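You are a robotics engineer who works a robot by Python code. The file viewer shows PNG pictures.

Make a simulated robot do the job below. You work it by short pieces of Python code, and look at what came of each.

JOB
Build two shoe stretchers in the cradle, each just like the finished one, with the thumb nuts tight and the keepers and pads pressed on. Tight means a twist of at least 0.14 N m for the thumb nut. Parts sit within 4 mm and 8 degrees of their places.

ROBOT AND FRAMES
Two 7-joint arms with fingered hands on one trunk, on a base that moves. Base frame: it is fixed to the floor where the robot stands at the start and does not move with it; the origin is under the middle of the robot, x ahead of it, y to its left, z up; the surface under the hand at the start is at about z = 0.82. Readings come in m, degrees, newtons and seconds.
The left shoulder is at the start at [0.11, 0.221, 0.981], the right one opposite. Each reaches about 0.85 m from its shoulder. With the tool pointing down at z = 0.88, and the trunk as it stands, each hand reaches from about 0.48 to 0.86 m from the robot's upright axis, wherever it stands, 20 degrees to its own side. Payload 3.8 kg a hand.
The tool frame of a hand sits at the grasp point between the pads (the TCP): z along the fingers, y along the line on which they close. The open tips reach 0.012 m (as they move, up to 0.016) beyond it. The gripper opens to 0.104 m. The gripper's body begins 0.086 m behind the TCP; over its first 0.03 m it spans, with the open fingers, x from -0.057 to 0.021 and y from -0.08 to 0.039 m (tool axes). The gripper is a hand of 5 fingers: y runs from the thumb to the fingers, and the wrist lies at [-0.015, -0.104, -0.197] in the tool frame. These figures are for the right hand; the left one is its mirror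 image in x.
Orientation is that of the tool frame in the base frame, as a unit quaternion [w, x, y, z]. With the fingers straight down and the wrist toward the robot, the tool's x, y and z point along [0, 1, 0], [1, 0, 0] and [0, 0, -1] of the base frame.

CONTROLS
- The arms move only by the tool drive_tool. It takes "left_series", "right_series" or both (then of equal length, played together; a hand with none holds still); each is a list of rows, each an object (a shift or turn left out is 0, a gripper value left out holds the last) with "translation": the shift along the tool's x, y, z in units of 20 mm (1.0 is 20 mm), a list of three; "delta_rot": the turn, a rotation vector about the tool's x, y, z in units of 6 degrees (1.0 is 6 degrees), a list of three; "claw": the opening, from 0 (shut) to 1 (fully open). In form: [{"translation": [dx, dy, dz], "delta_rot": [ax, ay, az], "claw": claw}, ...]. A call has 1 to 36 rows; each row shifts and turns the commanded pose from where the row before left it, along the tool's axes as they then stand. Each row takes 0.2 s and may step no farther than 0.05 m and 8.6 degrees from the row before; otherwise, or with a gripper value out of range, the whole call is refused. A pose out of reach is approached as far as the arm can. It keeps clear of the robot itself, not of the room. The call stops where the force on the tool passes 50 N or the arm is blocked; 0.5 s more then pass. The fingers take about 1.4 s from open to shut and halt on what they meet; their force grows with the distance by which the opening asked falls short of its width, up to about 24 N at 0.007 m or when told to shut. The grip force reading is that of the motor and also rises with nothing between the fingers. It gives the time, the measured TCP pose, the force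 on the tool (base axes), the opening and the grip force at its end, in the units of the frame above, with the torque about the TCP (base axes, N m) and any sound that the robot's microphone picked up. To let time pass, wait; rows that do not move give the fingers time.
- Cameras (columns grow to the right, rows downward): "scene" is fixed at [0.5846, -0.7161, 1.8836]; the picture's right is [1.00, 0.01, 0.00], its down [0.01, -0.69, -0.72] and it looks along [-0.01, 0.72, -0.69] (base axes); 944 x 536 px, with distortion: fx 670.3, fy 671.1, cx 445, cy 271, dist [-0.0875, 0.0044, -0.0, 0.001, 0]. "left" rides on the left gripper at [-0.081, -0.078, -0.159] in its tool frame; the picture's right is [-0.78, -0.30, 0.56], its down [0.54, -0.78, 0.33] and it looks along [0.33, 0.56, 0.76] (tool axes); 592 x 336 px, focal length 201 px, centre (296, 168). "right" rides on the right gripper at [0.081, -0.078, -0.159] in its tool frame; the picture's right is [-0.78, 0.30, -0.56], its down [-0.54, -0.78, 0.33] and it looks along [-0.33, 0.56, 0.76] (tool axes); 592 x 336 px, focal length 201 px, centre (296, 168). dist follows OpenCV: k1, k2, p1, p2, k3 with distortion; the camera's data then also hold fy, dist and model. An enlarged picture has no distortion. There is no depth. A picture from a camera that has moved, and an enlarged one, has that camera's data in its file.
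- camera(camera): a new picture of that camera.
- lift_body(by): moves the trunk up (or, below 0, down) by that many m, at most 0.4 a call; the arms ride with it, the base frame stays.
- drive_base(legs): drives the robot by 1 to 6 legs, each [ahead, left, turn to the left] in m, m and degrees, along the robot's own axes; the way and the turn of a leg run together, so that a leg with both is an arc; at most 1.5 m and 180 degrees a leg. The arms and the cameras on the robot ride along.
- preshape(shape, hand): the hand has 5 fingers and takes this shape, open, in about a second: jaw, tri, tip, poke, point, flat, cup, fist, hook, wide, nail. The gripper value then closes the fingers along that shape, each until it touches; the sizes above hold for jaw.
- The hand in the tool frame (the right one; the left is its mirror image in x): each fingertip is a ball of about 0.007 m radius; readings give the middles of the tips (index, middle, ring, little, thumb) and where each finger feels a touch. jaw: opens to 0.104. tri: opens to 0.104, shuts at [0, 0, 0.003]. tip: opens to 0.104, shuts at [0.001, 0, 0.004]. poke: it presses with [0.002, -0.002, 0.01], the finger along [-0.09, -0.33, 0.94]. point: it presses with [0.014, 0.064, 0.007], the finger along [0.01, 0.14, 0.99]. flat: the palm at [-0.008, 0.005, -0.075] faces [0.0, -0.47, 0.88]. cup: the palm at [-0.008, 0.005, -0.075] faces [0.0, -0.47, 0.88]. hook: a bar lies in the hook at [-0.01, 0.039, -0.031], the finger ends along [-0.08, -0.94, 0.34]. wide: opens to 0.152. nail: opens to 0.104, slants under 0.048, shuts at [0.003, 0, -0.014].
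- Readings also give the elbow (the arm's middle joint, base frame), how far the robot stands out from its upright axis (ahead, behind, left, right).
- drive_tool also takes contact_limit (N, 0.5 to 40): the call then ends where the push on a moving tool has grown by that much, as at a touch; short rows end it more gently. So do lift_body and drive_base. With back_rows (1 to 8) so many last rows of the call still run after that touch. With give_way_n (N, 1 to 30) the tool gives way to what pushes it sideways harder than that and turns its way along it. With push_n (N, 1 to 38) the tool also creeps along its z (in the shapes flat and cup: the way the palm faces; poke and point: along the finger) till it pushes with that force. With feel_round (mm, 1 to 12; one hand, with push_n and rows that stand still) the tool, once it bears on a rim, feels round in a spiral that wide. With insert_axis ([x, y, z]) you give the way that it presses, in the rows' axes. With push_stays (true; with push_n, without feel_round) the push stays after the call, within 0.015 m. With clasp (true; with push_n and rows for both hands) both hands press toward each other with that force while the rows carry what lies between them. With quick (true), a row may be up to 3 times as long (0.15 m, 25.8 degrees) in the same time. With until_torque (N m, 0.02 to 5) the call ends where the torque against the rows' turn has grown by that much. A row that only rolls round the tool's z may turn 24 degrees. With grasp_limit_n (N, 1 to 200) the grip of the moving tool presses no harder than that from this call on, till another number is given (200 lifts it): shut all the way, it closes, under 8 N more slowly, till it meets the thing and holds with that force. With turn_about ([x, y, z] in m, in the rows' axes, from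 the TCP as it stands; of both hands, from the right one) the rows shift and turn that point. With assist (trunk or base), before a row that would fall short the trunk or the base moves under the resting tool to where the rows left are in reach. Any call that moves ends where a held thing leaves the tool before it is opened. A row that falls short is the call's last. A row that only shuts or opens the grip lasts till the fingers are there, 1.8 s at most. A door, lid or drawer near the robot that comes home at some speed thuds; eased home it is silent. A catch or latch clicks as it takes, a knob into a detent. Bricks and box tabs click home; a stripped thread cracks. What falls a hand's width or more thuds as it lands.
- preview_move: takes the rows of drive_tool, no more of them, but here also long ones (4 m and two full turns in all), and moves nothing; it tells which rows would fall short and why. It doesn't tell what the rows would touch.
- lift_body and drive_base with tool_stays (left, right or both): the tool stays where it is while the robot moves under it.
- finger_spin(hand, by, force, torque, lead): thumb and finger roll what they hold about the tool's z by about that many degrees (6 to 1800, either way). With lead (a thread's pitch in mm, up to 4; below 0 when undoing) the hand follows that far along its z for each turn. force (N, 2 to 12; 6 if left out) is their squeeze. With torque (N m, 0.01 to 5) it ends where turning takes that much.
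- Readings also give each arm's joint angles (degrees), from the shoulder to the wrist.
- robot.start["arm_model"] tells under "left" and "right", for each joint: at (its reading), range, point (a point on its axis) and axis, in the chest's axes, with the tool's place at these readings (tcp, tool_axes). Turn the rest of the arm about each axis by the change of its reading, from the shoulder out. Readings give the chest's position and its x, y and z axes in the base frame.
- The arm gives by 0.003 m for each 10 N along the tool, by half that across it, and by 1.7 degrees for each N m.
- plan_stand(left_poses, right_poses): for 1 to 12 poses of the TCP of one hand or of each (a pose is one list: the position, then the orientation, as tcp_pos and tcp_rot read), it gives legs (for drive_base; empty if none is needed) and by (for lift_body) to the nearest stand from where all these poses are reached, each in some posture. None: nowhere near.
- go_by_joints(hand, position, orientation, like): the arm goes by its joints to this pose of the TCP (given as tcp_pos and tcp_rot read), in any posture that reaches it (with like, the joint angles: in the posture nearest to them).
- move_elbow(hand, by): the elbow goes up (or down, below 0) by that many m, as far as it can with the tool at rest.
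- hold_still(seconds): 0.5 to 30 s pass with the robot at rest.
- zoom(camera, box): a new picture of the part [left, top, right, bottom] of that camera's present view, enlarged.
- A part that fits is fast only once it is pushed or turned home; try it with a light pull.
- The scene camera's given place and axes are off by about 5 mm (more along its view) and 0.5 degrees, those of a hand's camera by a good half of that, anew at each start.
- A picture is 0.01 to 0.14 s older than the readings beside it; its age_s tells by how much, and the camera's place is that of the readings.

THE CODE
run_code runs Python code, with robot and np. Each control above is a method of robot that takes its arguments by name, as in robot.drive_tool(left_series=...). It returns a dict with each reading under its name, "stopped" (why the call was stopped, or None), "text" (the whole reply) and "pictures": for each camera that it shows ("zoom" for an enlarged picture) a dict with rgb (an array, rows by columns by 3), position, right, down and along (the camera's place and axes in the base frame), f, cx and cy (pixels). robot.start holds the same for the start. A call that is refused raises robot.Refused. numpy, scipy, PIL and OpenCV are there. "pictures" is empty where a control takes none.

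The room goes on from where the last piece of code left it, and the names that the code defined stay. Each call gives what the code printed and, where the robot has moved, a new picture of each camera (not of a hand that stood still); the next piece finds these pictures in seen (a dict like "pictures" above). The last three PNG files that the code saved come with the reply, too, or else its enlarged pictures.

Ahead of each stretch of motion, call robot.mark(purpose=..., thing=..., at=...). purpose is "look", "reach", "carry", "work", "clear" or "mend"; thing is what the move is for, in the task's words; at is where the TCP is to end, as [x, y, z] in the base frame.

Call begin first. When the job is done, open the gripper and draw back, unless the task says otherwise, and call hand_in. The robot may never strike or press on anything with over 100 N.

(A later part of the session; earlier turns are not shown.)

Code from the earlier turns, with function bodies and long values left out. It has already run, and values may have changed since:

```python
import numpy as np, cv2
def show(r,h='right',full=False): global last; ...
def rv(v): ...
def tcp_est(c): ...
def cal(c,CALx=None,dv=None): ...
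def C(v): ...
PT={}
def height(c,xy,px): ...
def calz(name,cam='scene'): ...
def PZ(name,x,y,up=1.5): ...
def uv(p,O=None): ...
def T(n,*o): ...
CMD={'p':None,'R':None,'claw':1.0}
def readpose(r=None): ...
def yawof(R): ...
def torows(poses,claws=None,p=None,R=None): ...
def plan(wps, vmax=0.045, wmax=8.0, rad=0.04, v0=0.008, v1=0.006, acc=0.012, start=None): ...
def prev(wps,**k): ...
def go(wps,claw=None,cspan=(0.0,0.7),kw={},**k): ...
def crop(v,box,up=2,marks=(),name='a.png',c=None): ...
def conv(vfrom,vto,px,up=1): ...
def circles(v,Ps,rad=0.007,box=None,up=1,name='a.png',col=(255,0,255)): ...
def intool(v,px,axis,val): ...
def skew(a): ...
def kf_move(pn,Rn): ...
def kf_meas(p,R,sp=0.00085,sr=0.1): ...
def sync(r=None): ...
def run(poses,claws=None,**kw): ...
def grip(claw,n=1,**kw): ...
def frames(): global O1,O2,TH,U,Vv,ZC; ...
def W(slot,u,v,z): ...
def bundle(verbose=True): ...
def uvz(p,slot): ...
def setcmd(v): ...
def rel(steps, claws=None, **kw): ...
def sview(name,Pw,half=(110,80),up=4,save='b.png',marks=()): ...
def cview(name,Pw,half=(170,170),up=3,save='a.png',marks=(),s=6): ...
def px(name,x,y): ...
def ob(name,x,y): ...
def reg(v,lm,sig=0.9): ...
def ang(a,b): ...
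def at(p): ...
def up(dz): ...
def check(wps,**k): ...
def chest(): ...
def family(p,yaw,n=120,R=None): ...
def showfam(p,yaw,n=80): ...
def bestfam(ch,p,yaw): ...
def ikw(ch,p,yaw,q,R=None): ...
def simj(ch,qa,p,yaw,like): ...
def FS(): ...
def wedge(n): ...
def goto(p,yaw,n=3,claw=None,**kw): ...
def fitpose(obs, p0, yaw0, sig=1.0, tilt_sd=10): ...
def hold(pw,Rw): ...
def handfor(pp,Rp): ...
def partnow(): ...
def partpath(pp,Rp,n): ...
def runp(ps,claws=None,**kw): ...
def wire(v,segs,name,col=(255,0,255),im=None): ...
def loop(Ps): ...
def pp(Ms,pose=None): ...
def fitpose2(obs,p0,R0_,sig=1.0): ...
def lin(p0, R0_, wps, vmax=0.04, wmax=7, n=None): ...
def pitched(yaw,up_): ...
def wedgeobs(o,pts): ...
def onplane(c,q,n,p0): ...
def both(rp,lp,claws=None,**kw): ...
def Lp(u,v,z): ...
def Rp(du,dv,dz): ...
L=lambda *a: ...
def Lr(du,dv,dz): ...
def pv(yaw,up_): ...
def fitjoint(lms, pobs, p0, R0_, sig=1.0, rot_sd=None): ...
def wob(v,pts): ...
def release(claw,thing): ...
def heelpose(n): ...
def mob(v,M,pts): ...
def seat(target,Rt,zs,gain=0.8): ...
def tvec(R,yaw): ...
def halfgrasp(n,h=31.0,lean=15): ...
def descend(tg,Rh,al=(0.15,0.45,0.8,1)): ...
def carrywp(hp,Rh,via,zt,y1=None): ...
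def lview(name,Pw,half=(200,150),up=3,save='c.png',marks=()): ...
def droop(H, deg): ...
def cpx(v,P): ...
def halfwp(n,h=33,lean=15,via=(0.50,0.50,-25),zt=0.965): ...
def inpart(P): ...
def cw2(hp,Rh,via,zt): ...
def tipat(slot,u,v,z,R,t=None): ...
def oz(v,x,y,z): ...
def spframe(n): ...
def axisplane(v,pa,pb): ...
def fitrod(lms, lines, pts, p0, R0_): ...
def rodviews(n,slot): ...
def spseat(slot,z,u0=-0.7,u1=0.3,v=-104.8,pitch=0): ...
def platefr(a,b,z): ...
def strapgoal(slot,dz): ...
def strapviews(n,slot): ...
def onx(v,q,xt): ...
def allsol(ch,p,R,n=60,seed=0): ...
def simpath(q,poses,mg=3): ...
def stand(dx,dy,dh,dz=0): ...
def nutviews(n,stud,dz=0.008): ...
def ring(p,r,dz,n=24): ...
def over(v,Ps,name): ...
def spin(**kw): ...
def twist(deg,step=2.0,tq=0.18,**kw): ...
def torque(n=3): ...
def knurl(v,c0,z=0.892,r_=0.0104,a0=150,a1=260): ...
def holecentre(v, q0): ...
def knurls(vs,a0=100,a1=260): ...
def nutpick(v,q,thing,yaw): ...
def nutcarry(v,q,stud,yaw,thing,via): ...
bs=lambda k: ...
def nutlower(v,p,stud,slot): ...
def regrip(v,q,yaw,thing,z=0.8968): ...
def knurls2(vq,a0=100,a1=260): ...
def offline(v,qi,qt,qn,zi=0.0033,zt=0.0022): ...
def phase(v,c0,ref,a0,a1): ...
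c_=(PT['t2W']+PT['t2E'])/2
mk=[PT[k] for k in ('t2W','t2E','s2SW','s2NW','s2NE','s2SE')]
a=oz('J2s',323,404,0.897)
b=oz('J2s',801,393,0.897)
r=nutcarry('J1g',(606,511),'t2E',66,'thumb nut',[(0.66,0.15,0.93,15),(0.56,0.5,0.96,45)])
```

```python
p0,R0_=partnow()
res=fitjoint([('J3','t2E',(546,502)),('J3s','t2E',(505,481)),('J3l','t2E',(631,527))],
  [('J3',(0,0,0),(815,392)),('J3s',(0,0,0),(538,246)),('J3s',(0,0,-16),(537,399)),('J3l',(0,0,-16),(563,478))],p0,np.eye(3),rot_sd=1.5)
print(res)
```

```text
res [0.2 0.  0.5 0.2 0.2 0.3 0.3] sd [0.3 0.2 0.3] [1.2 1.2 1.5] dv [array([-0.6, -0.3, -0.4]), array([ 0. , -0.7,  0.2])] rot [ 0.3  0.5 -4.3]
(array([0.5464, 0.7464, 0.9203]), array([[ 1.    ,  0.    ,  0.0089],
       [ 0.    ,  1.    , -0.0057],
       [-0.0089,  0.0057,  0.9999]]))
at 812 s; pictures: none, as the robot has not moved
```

```python
robot.mark(purpose='carry',thing='thumb nut',at=at(PT['t2E']+[0,0,0.005]))
r=nutlower('J3',res[0],'t2E',2)
nutviews('J4','t2E',dz=0.002)
```

```text
t 814.8 stop stopped in row 11 (right hand): the force on the tool changed by as much as was asked; the commanded pose now lies on the row's line, as far along as the tool got | p [0.5461, 0.7448, 0.8999] yaw 65.8 tilt 0.3 F [0.7, 0.3, 1.2] M [0.0, -0.02, 0.0] w 0.0162 g 7.7 q [84.6, -0.7, -73.2, 41.6, 66.3, -54.1, 4.1] elb [0.3753, 0.3461, 1.1016]
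    right_touch: [[0.0005, 0.0088, 0.0039], -, -, -, [0.001, -0.011, 0.0026]]
    right joints allow a turn about the tool's z of: [60.0, -20.0]
    stopped in row 11 (right hand): the force on the tool changed by as much as was asked; the commanded pose now lies on the row's line, as far along as the tool got
nut top [20.4  0.  62.2]
at 815 s; pictures: scene, right, a.png, b.png, c.png
```

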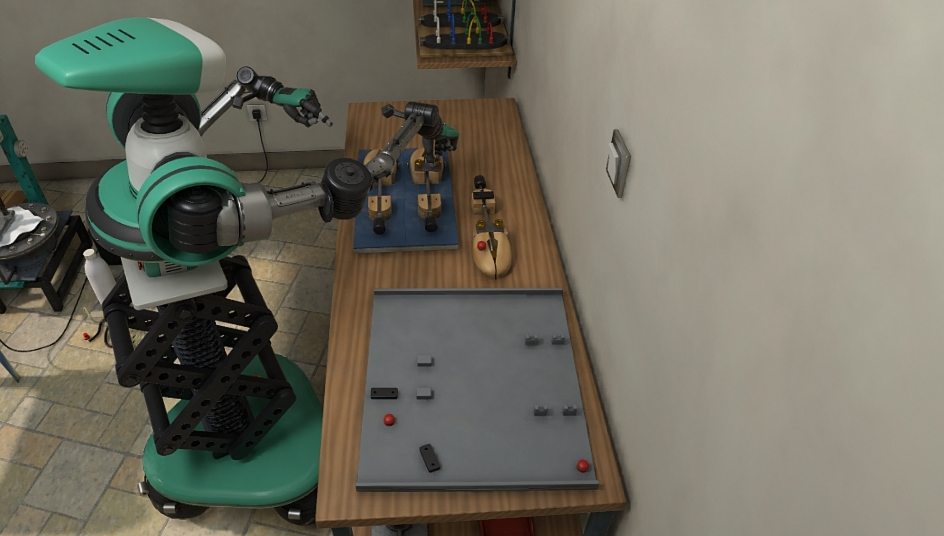

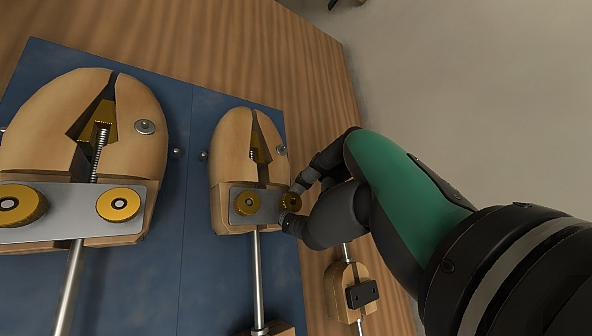

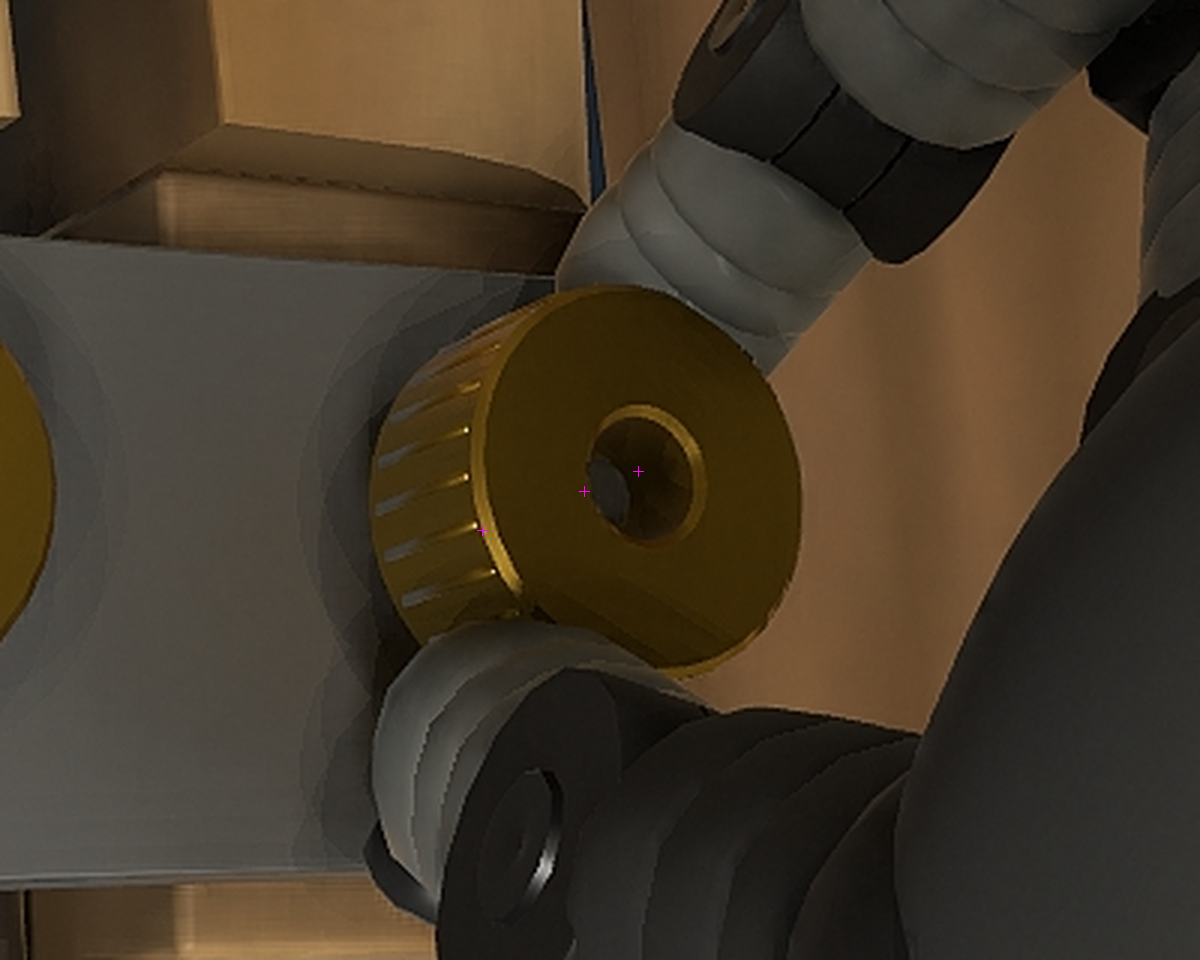

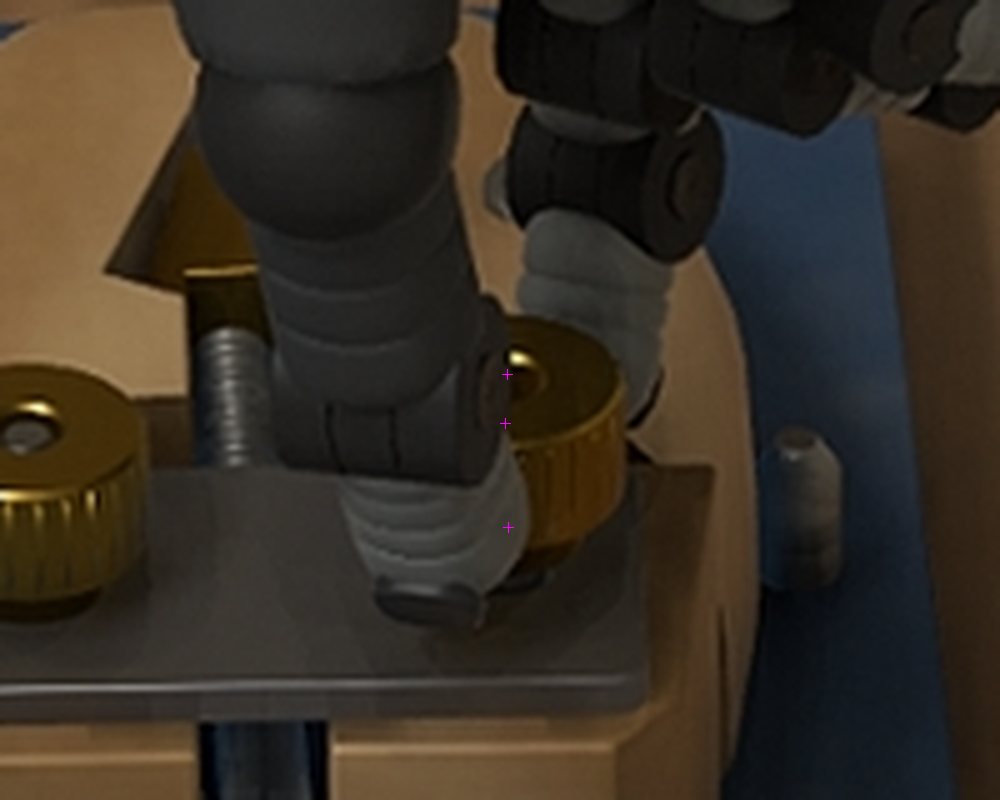

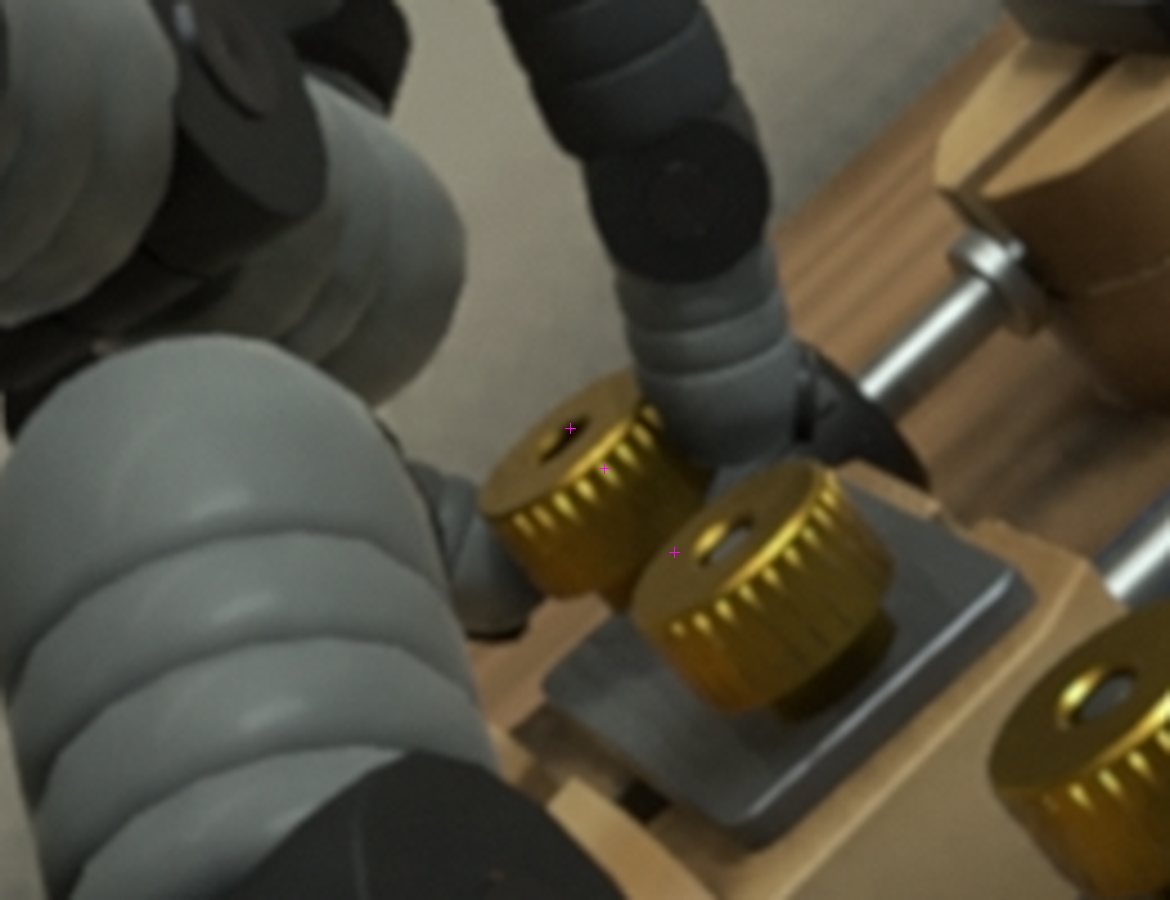

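```python
robot.mark(purpose='work',thing='thumb nut',at=at(CMD['p']+[0,0,-0.004]))
r=spin(by=950,force=6,lead=1.0)
nutviews('J5','t2E',dz=0.0)
```

```text
t 858.5 stop None | p [0.5462, 0.7449, 0.896] yaw 65.8 tilt 0.3 F [-0.9, 0.3, 0.0] M [0.01, -0.04, -0.03] w 0.0223 g 0.0 q [84.4, -0.7, -73.3, 41.5, 66.2, -53.9, 4.1] elb [0.3736, 0.3462, 1.0967]
    fingers rolled: 953.0
    strokes: 22
   tips [0.0082, 0.0151, 0.004] [-0.0074, -0.0183, 0.003]
at 859 s; pictures: scene, right, a.png, b.png, c.png
```

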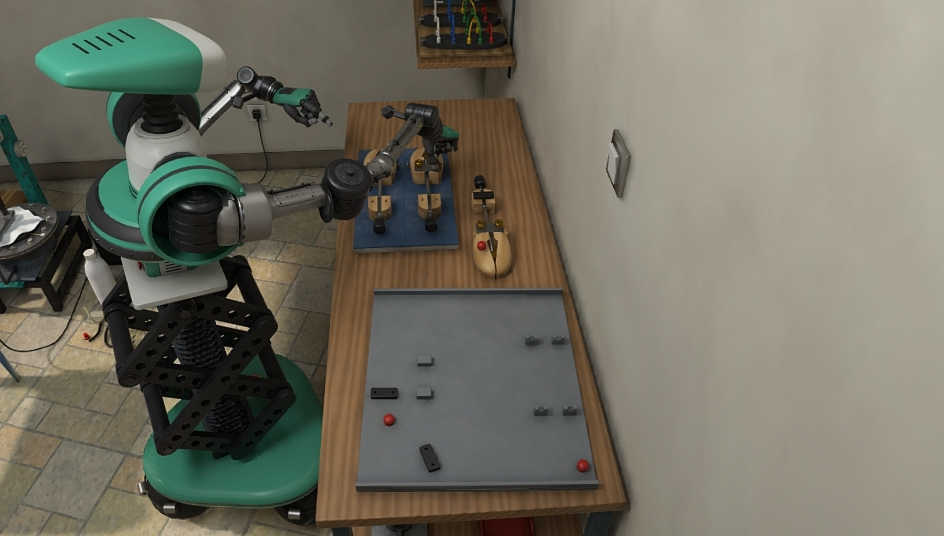

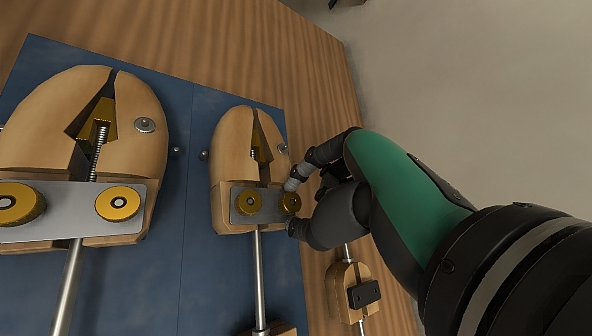

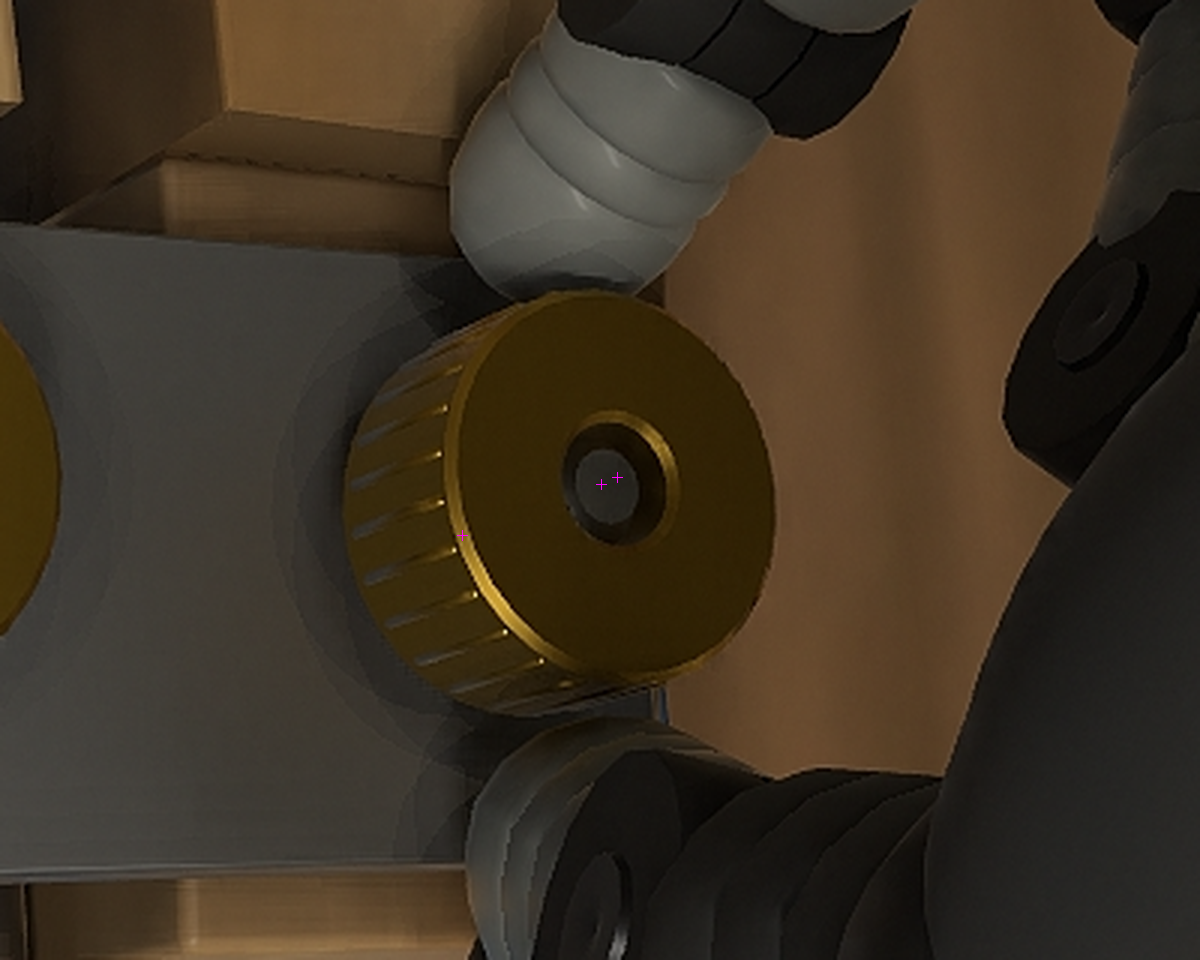

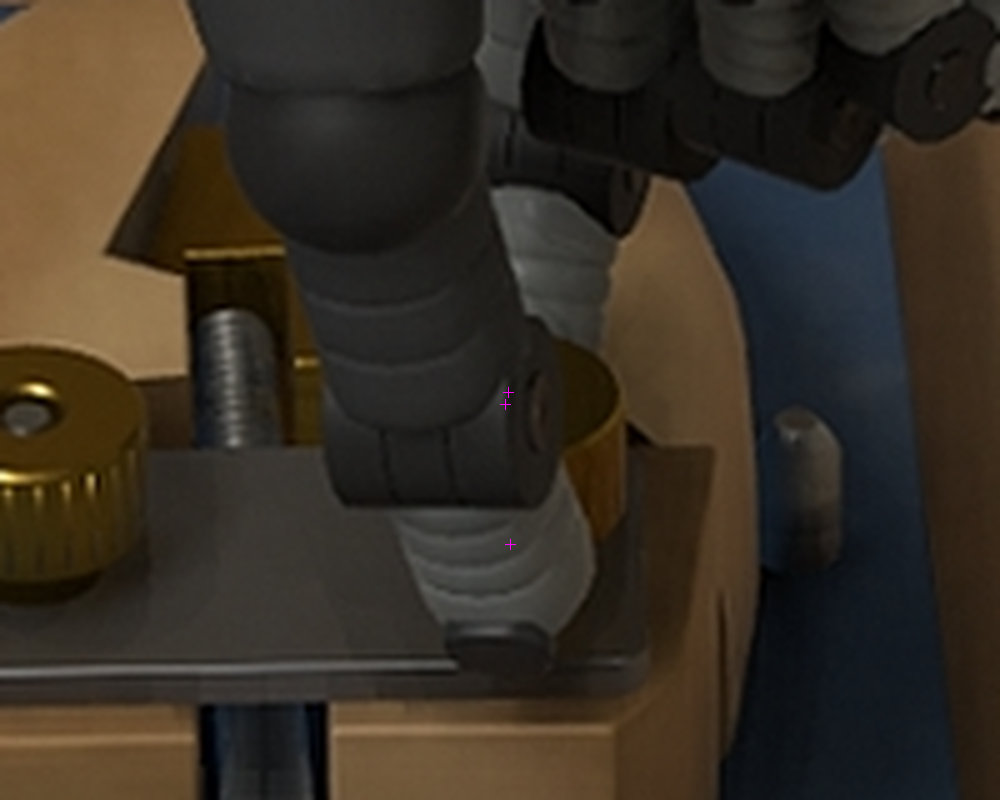

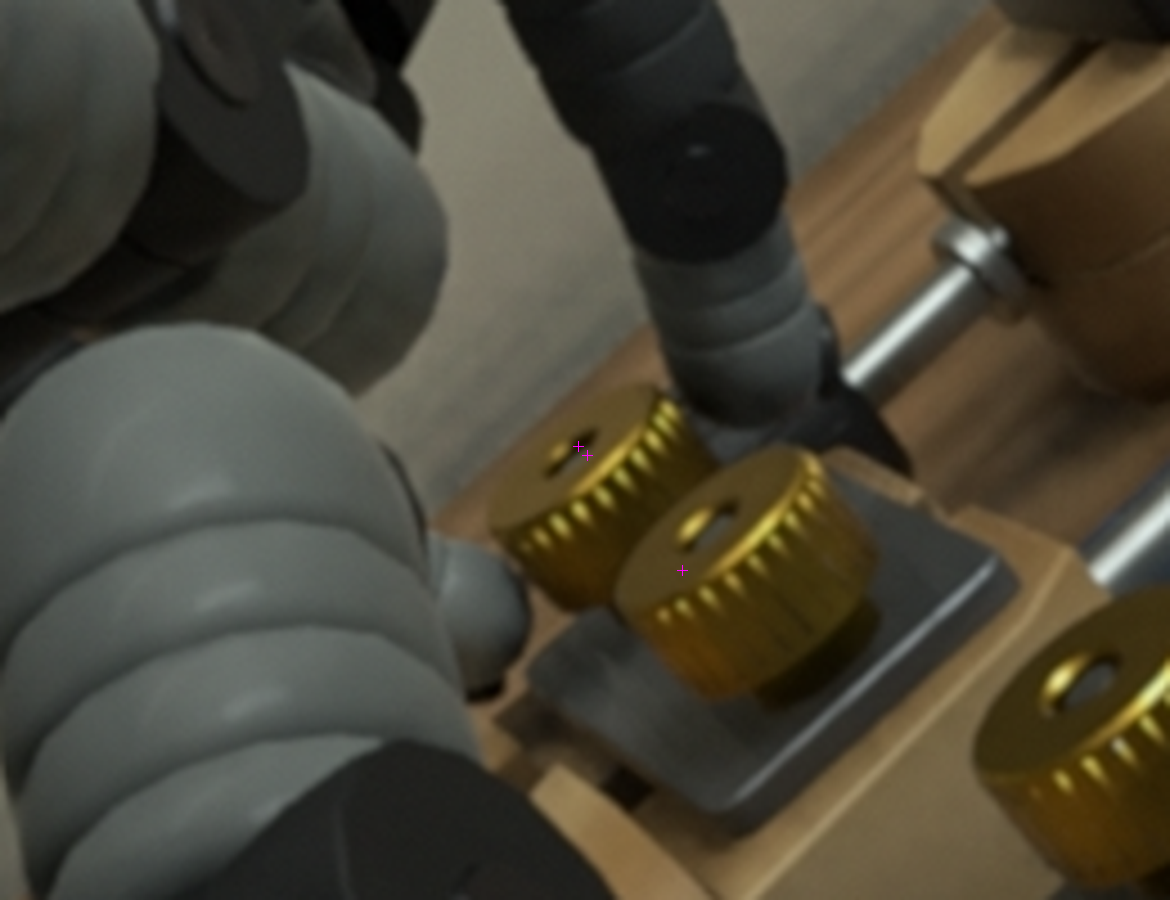

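```python
r=spin(by=330,force=10)
cview('J6',PT['t2E'],(200,160),3,'a.png')
```

```text
t 881.6 stop None | p [0.5461, 0.7446, 0.8956] yaw 65.8 tilt 0.3 F [-0.5, 0.3, 0.4] M [-0.01, -0.03, 0.01] w 0.0207 g 0.0 q [84.3, -0.6, -73.3, 41.7, 66.1, -53.9, 4.2] elb [0.3736, 0.3462, 1.0967]
    left_mean force: [0.14, -0.05, 0.14]
    right_mean force: [0.66, -0.52, -0.01]
    fingers rolled: 328.0
    strokes: 10
   tips [0.0082, 0.0172, 0.0048] [-0.0079, -0.0191, 0.0024]
at 882 s; pictures: scene, a.png
```

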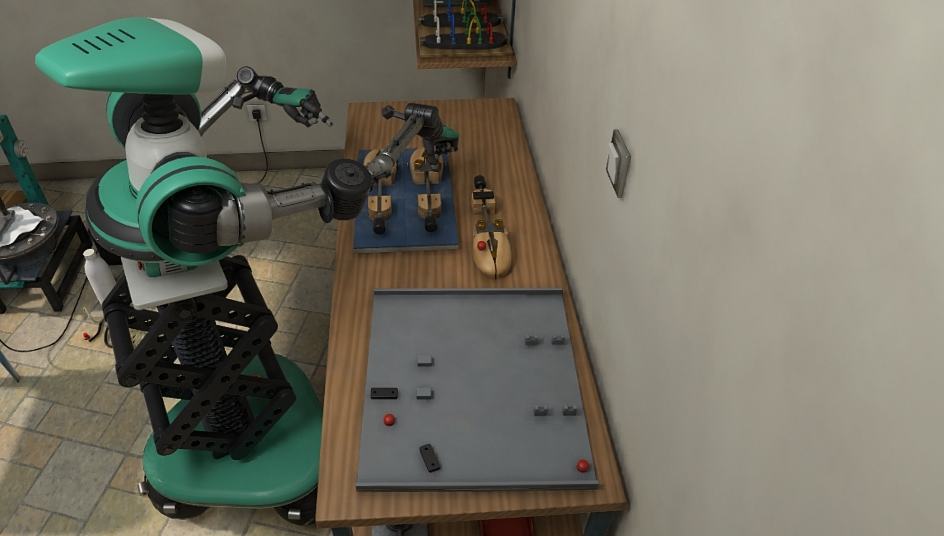

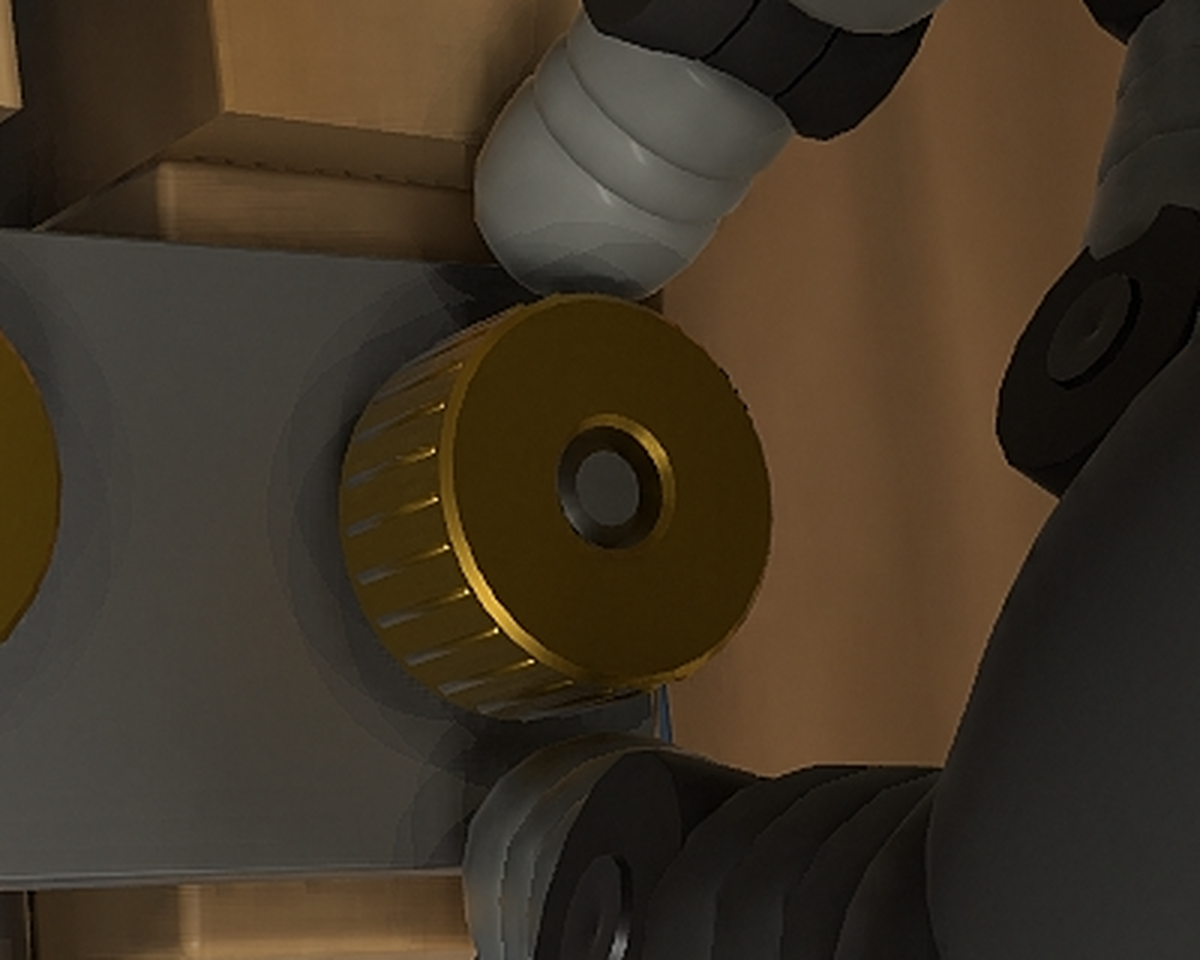

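```python
r=regrip('J6',(608,488),66,'thumb nut',z=0.8960)
cview('J7',PT['t2E'],(200,160),3,'a.png'); print(r['right_fingertips'])
```

```text
nut [0.5436 0.7445 0.897 ] shift [-1.9  0.4 -0.4]
t 883.0 stop None | p [0.5444, 0.7447, 0.8966] yaw 65.9 tilt 0.6 F [1.0, -0.2, -0.7] M [-0.02, 0.0, -0.01] w 0.0279 g 0.1 q [84.5, -1.4, -73.1, 40.6, 66.6, -54.5, 3.6] elb [0.3728, 0.3492, 1.1006]
    right joints allow a turn about the tool's z of: [60.0, -10.0]
    read-cmd mm [ 0.4 -0.3  0.6] deg [-0.38  0.43 -0.13]
[[0.0013, 0.0211, 0.0034], [-0.009, -0.0044, -0.0481], [-0.0246, -0.0066, -0.054], [-0.0373, -0.0075, -0.0617], [0.0006, -0.0234, 0.0031]]
at 883 s; pictures: scene, right, a.png
```

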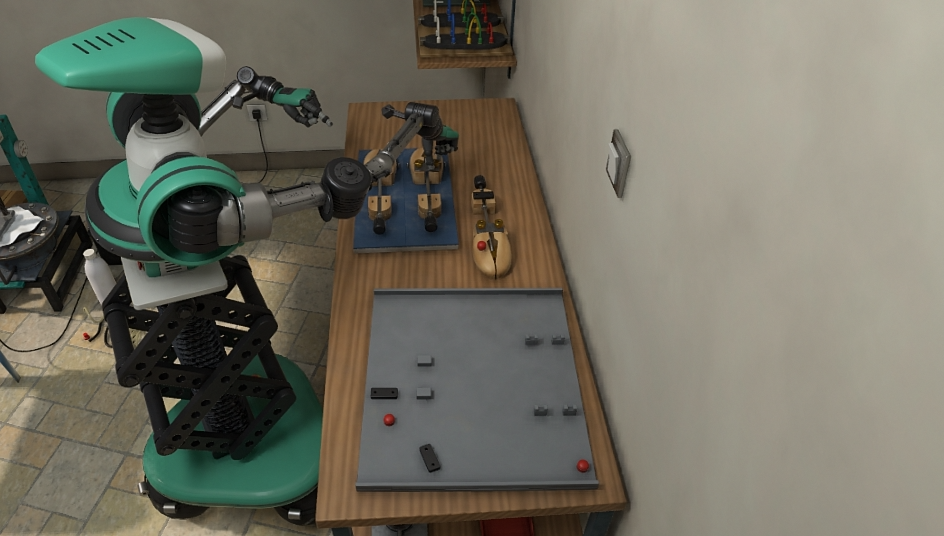

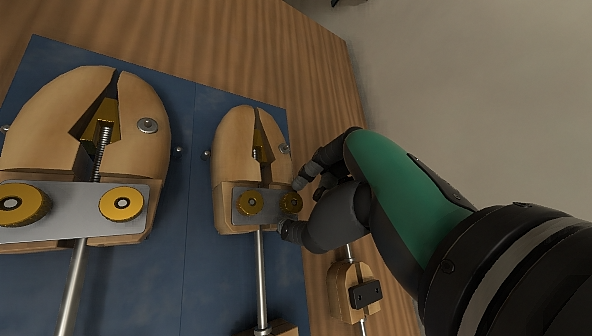

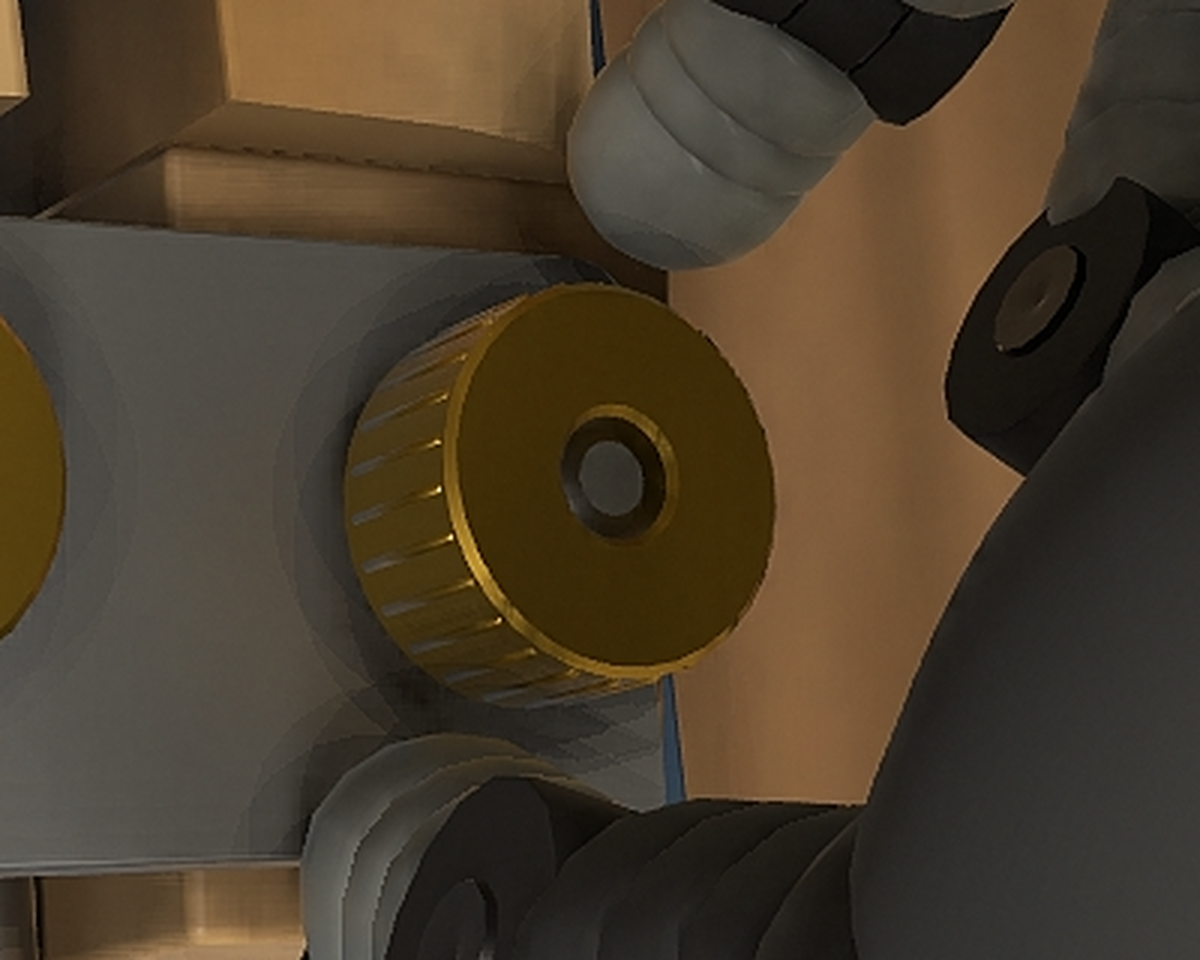

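```python
n=offline('J7',(682,153),(425,857),(611,478))
a=intool('J7',px('J7',682,153),2,0.0033)[:2]; b=intool('J7',px('J7',425,857),2,0.0022)[:2]; d=(a-b)/np.linalg.norm(a-b); off=(n[:2]-b)@np.array([d[1],-d[0]])
if abs(off)<0.0006:
    robot.mark(purpose='work',thing='thumb nut',at=at(CMD['p']))
    r=grip(0,1,grasp_limit_n=20)
    cview('J8',PT['t2E'],(200,160),3,'a.png')
    if abs(r['right_force'][0])<4 and abs(r['right_force'][1])<4:
        r=twist(18,2.0,0.17,turn_about=[0.0,-0.0008,0.0],contact_limit=6,grasp_limit_n=23)
        torque(3)
        cview('J9',PT['t2E'],(200,160),3,'b.png')
```

```text
J7 index [ 1.  21.2] thumb [  2.2 -22.7] nut [ 0.5 -0.6 -0.4] off x -1.11
at 883 s; pictures: none, as the robot has not moved
```

```python
setcmd('J7'); CMD['yaw']=yawof(CMD['R'])
robot.mark(purpose='work',thing='thumb nut',at=at(CMD['p']))
r=robot.drive_tool(right_series=[{'translation':[-0.0010/0.02,0,0.0003/0.02]},{'claw':0.0}],grasp_limit_n=20); CMD['claw']=0; show(r); sync(r); print(r['right_fingertips'][0],r['right_fingertips'][4])
cview('J8',PT['t2E'],(200,160),3,'a.png')
if abs(r['right_force'][0])<4 and abs(r['right_force'][1])<4 and r['right_gripper_width']>0.011:
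    r=twist(18,2.0,0.17,turn_about=[0.001,-0.0008,0.0],contact_limit=6,grasp_limit_n=23)
    torque(3)
    cview('J9',PT['t2E'],(200,160),3,'b.png')
```

```text
t 884.7 stop None | p [0.5456, 0.7449, 0.896] yaw 65.8 tilt 0.5 F [0.8, -0.7, 0.0] M [0.01, 0.0, -0.07] w 0.0135 g 19.8 q [84.5, -1.4, -73.1, 40.3, 66.6, -54.4, 3.5] elb [0.3728, 0.3492, 1.1006]
    right_touch: [[0.0016, 0.0106, 0.0041], -, -, -, [0.0002, -0.0109, 0.003]]
    right joints allow a turn about the tool's z of: [60.0, -10.0]
[0.0012, 0.0143, 0.0042] [0.0018, -0.0155, 0.0032]
t 886.9 stop None | p [0.5446, 0.745, 0.896] yaw 48.3 tilt 0.3 F [-0.5, 2.8, 0.3] M [0.03, -0.01, 0.12] w 0.0123 g 23.0 q [85.0, -1.1, -77.2, 45.9, 54.0, -57.9, 31.4] elb [0.3747, 0.3477, 1.0994]
    right_touch: [[-0.0002, 0.0097, 0.0041], -, -, -, [-0.0012, -0.01, 0.0023]]
    right joints allow a turn about the tool's z of: [40.0, -30.0]
   tips [0.0012, 0.0143, 0.0042] [-0.0021, -0.0149, 0.0026]
Mz [0.15, 0.13, 0.16] mean [0.017 0.    0.147] F [0.3 1.7 0. ] g 22.6
at 889 s; pictures: scene, right, a.png, b.png
```

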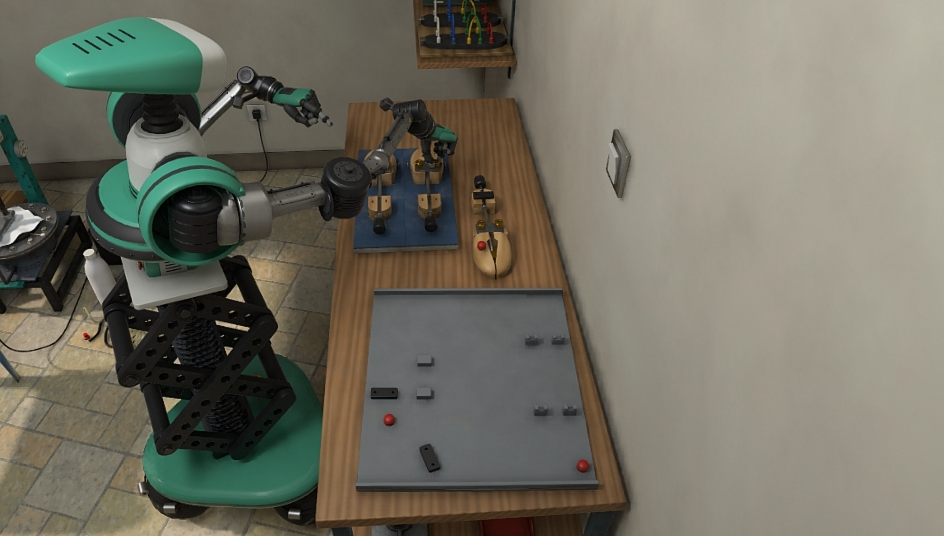

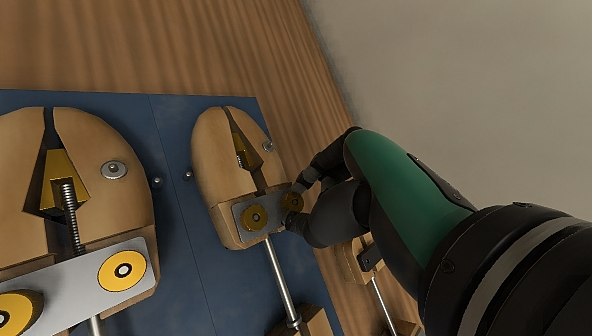

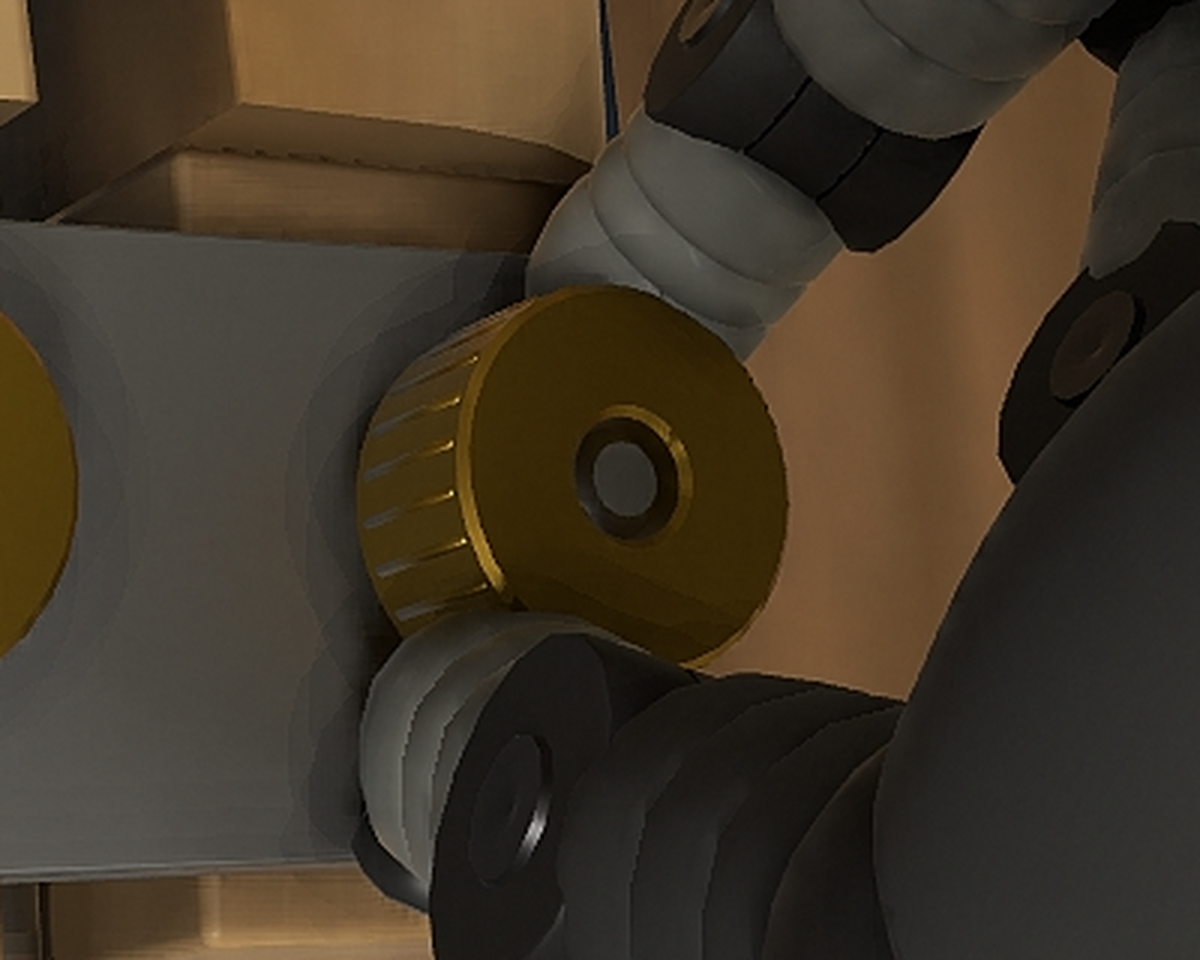

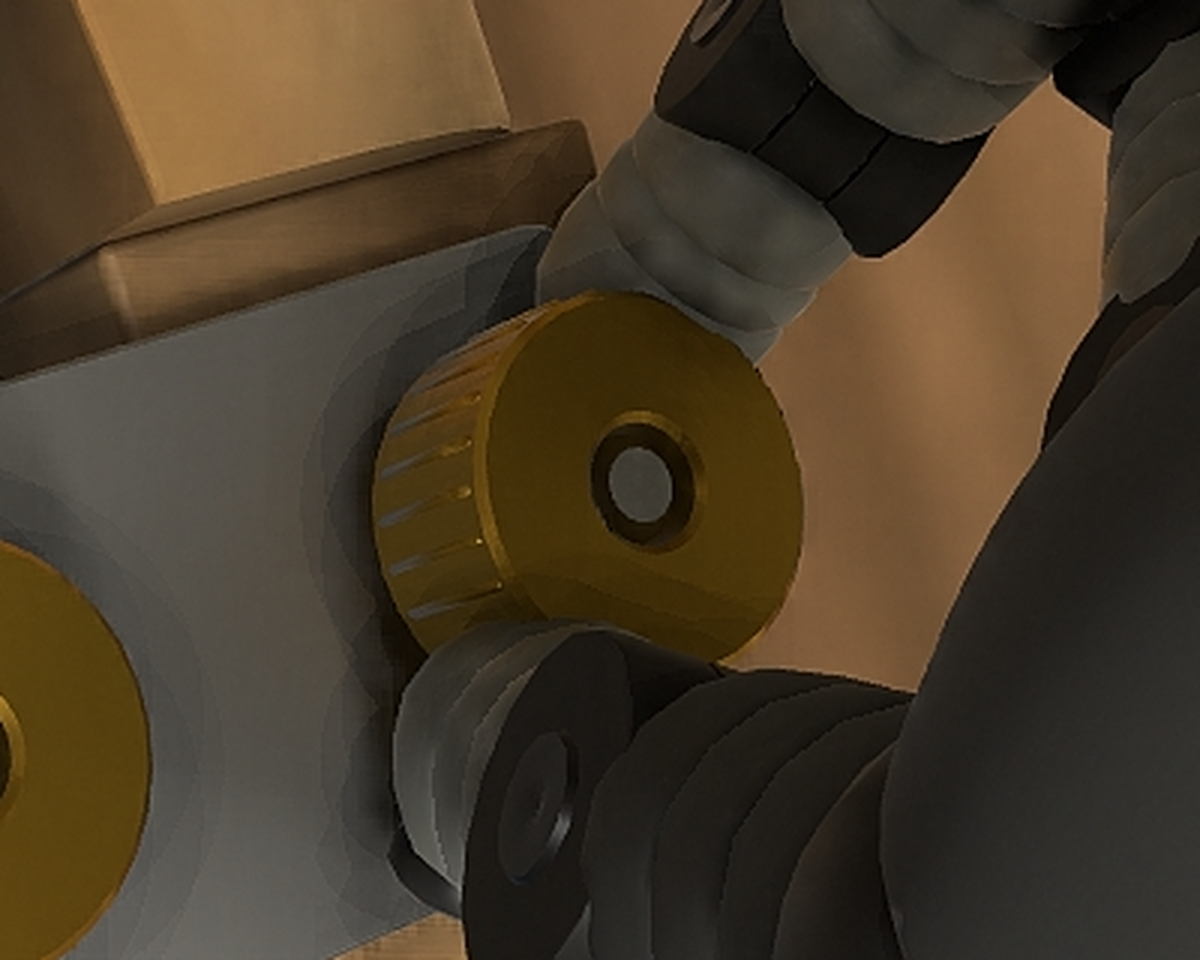

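```python
r=twist(8,2.0,0.16,turn_about=[0.0,-0.0005,0.0],contact_limit=6,grasp_limit_n=24)
if not r['stopped']: m=torque(2)
cview('J10',PT['t2E'],(200,160),3,'b.png')
ok=release(0.27,'thumb nut')
cview('J11',PT['t2E'],(200,160),3,'a.png')
```

```text
t 889.7 stop None | p [0.5444, 0.7452, 0.8947] yaw 40.3 tilt 0.2 F [-0.7, -1.3, 0.0] M [0.0, 0.01, 0.17] w 0.0125 g 24.0 q [87.4, -2.1, -83.1, 45.8, 53.5, -59.4, 43.3] elb [0.3724, 0.3539, 1.1119]
    right_touch: [[0.0, 0.0093, 0.0039], -, -, -, [-0.0003, -0.0113, 0.0032]]
    right joints allow a turn about the tool's z of: [30.0, -40.0]
   tips [0.0012, 0.0143, 0.0042] [-0.0008, -0.0145, 0.0036]
Mz [0.17, 0.17] mean [-0.025  0.02   0.17 ] F [-0.7 -0.6  0.1] g 23.7
t 892.2 stop None | p [0.5449, 0.7442, 0.8962] yaw 40.0 tilt 0.3 F [0.1, 0.2, 0.1] M [-0.01, -0.02, -0.01] w 0.0273 g 0.0 q [87.4, -2.2, -83.0, 45.6, 53.4, -59.5, 43.5] elb [0.3731, 0.3556, 1.1114]
    left_mean force: [-0.05, 0.0, -0.08]
    right_mean force: [-0.44, 0.05, -0.31]
    right joints allow a turn about the tool's z of: [30.0, -40.0]
at 892 s; pictures: scene, right, b.png, a.png
```

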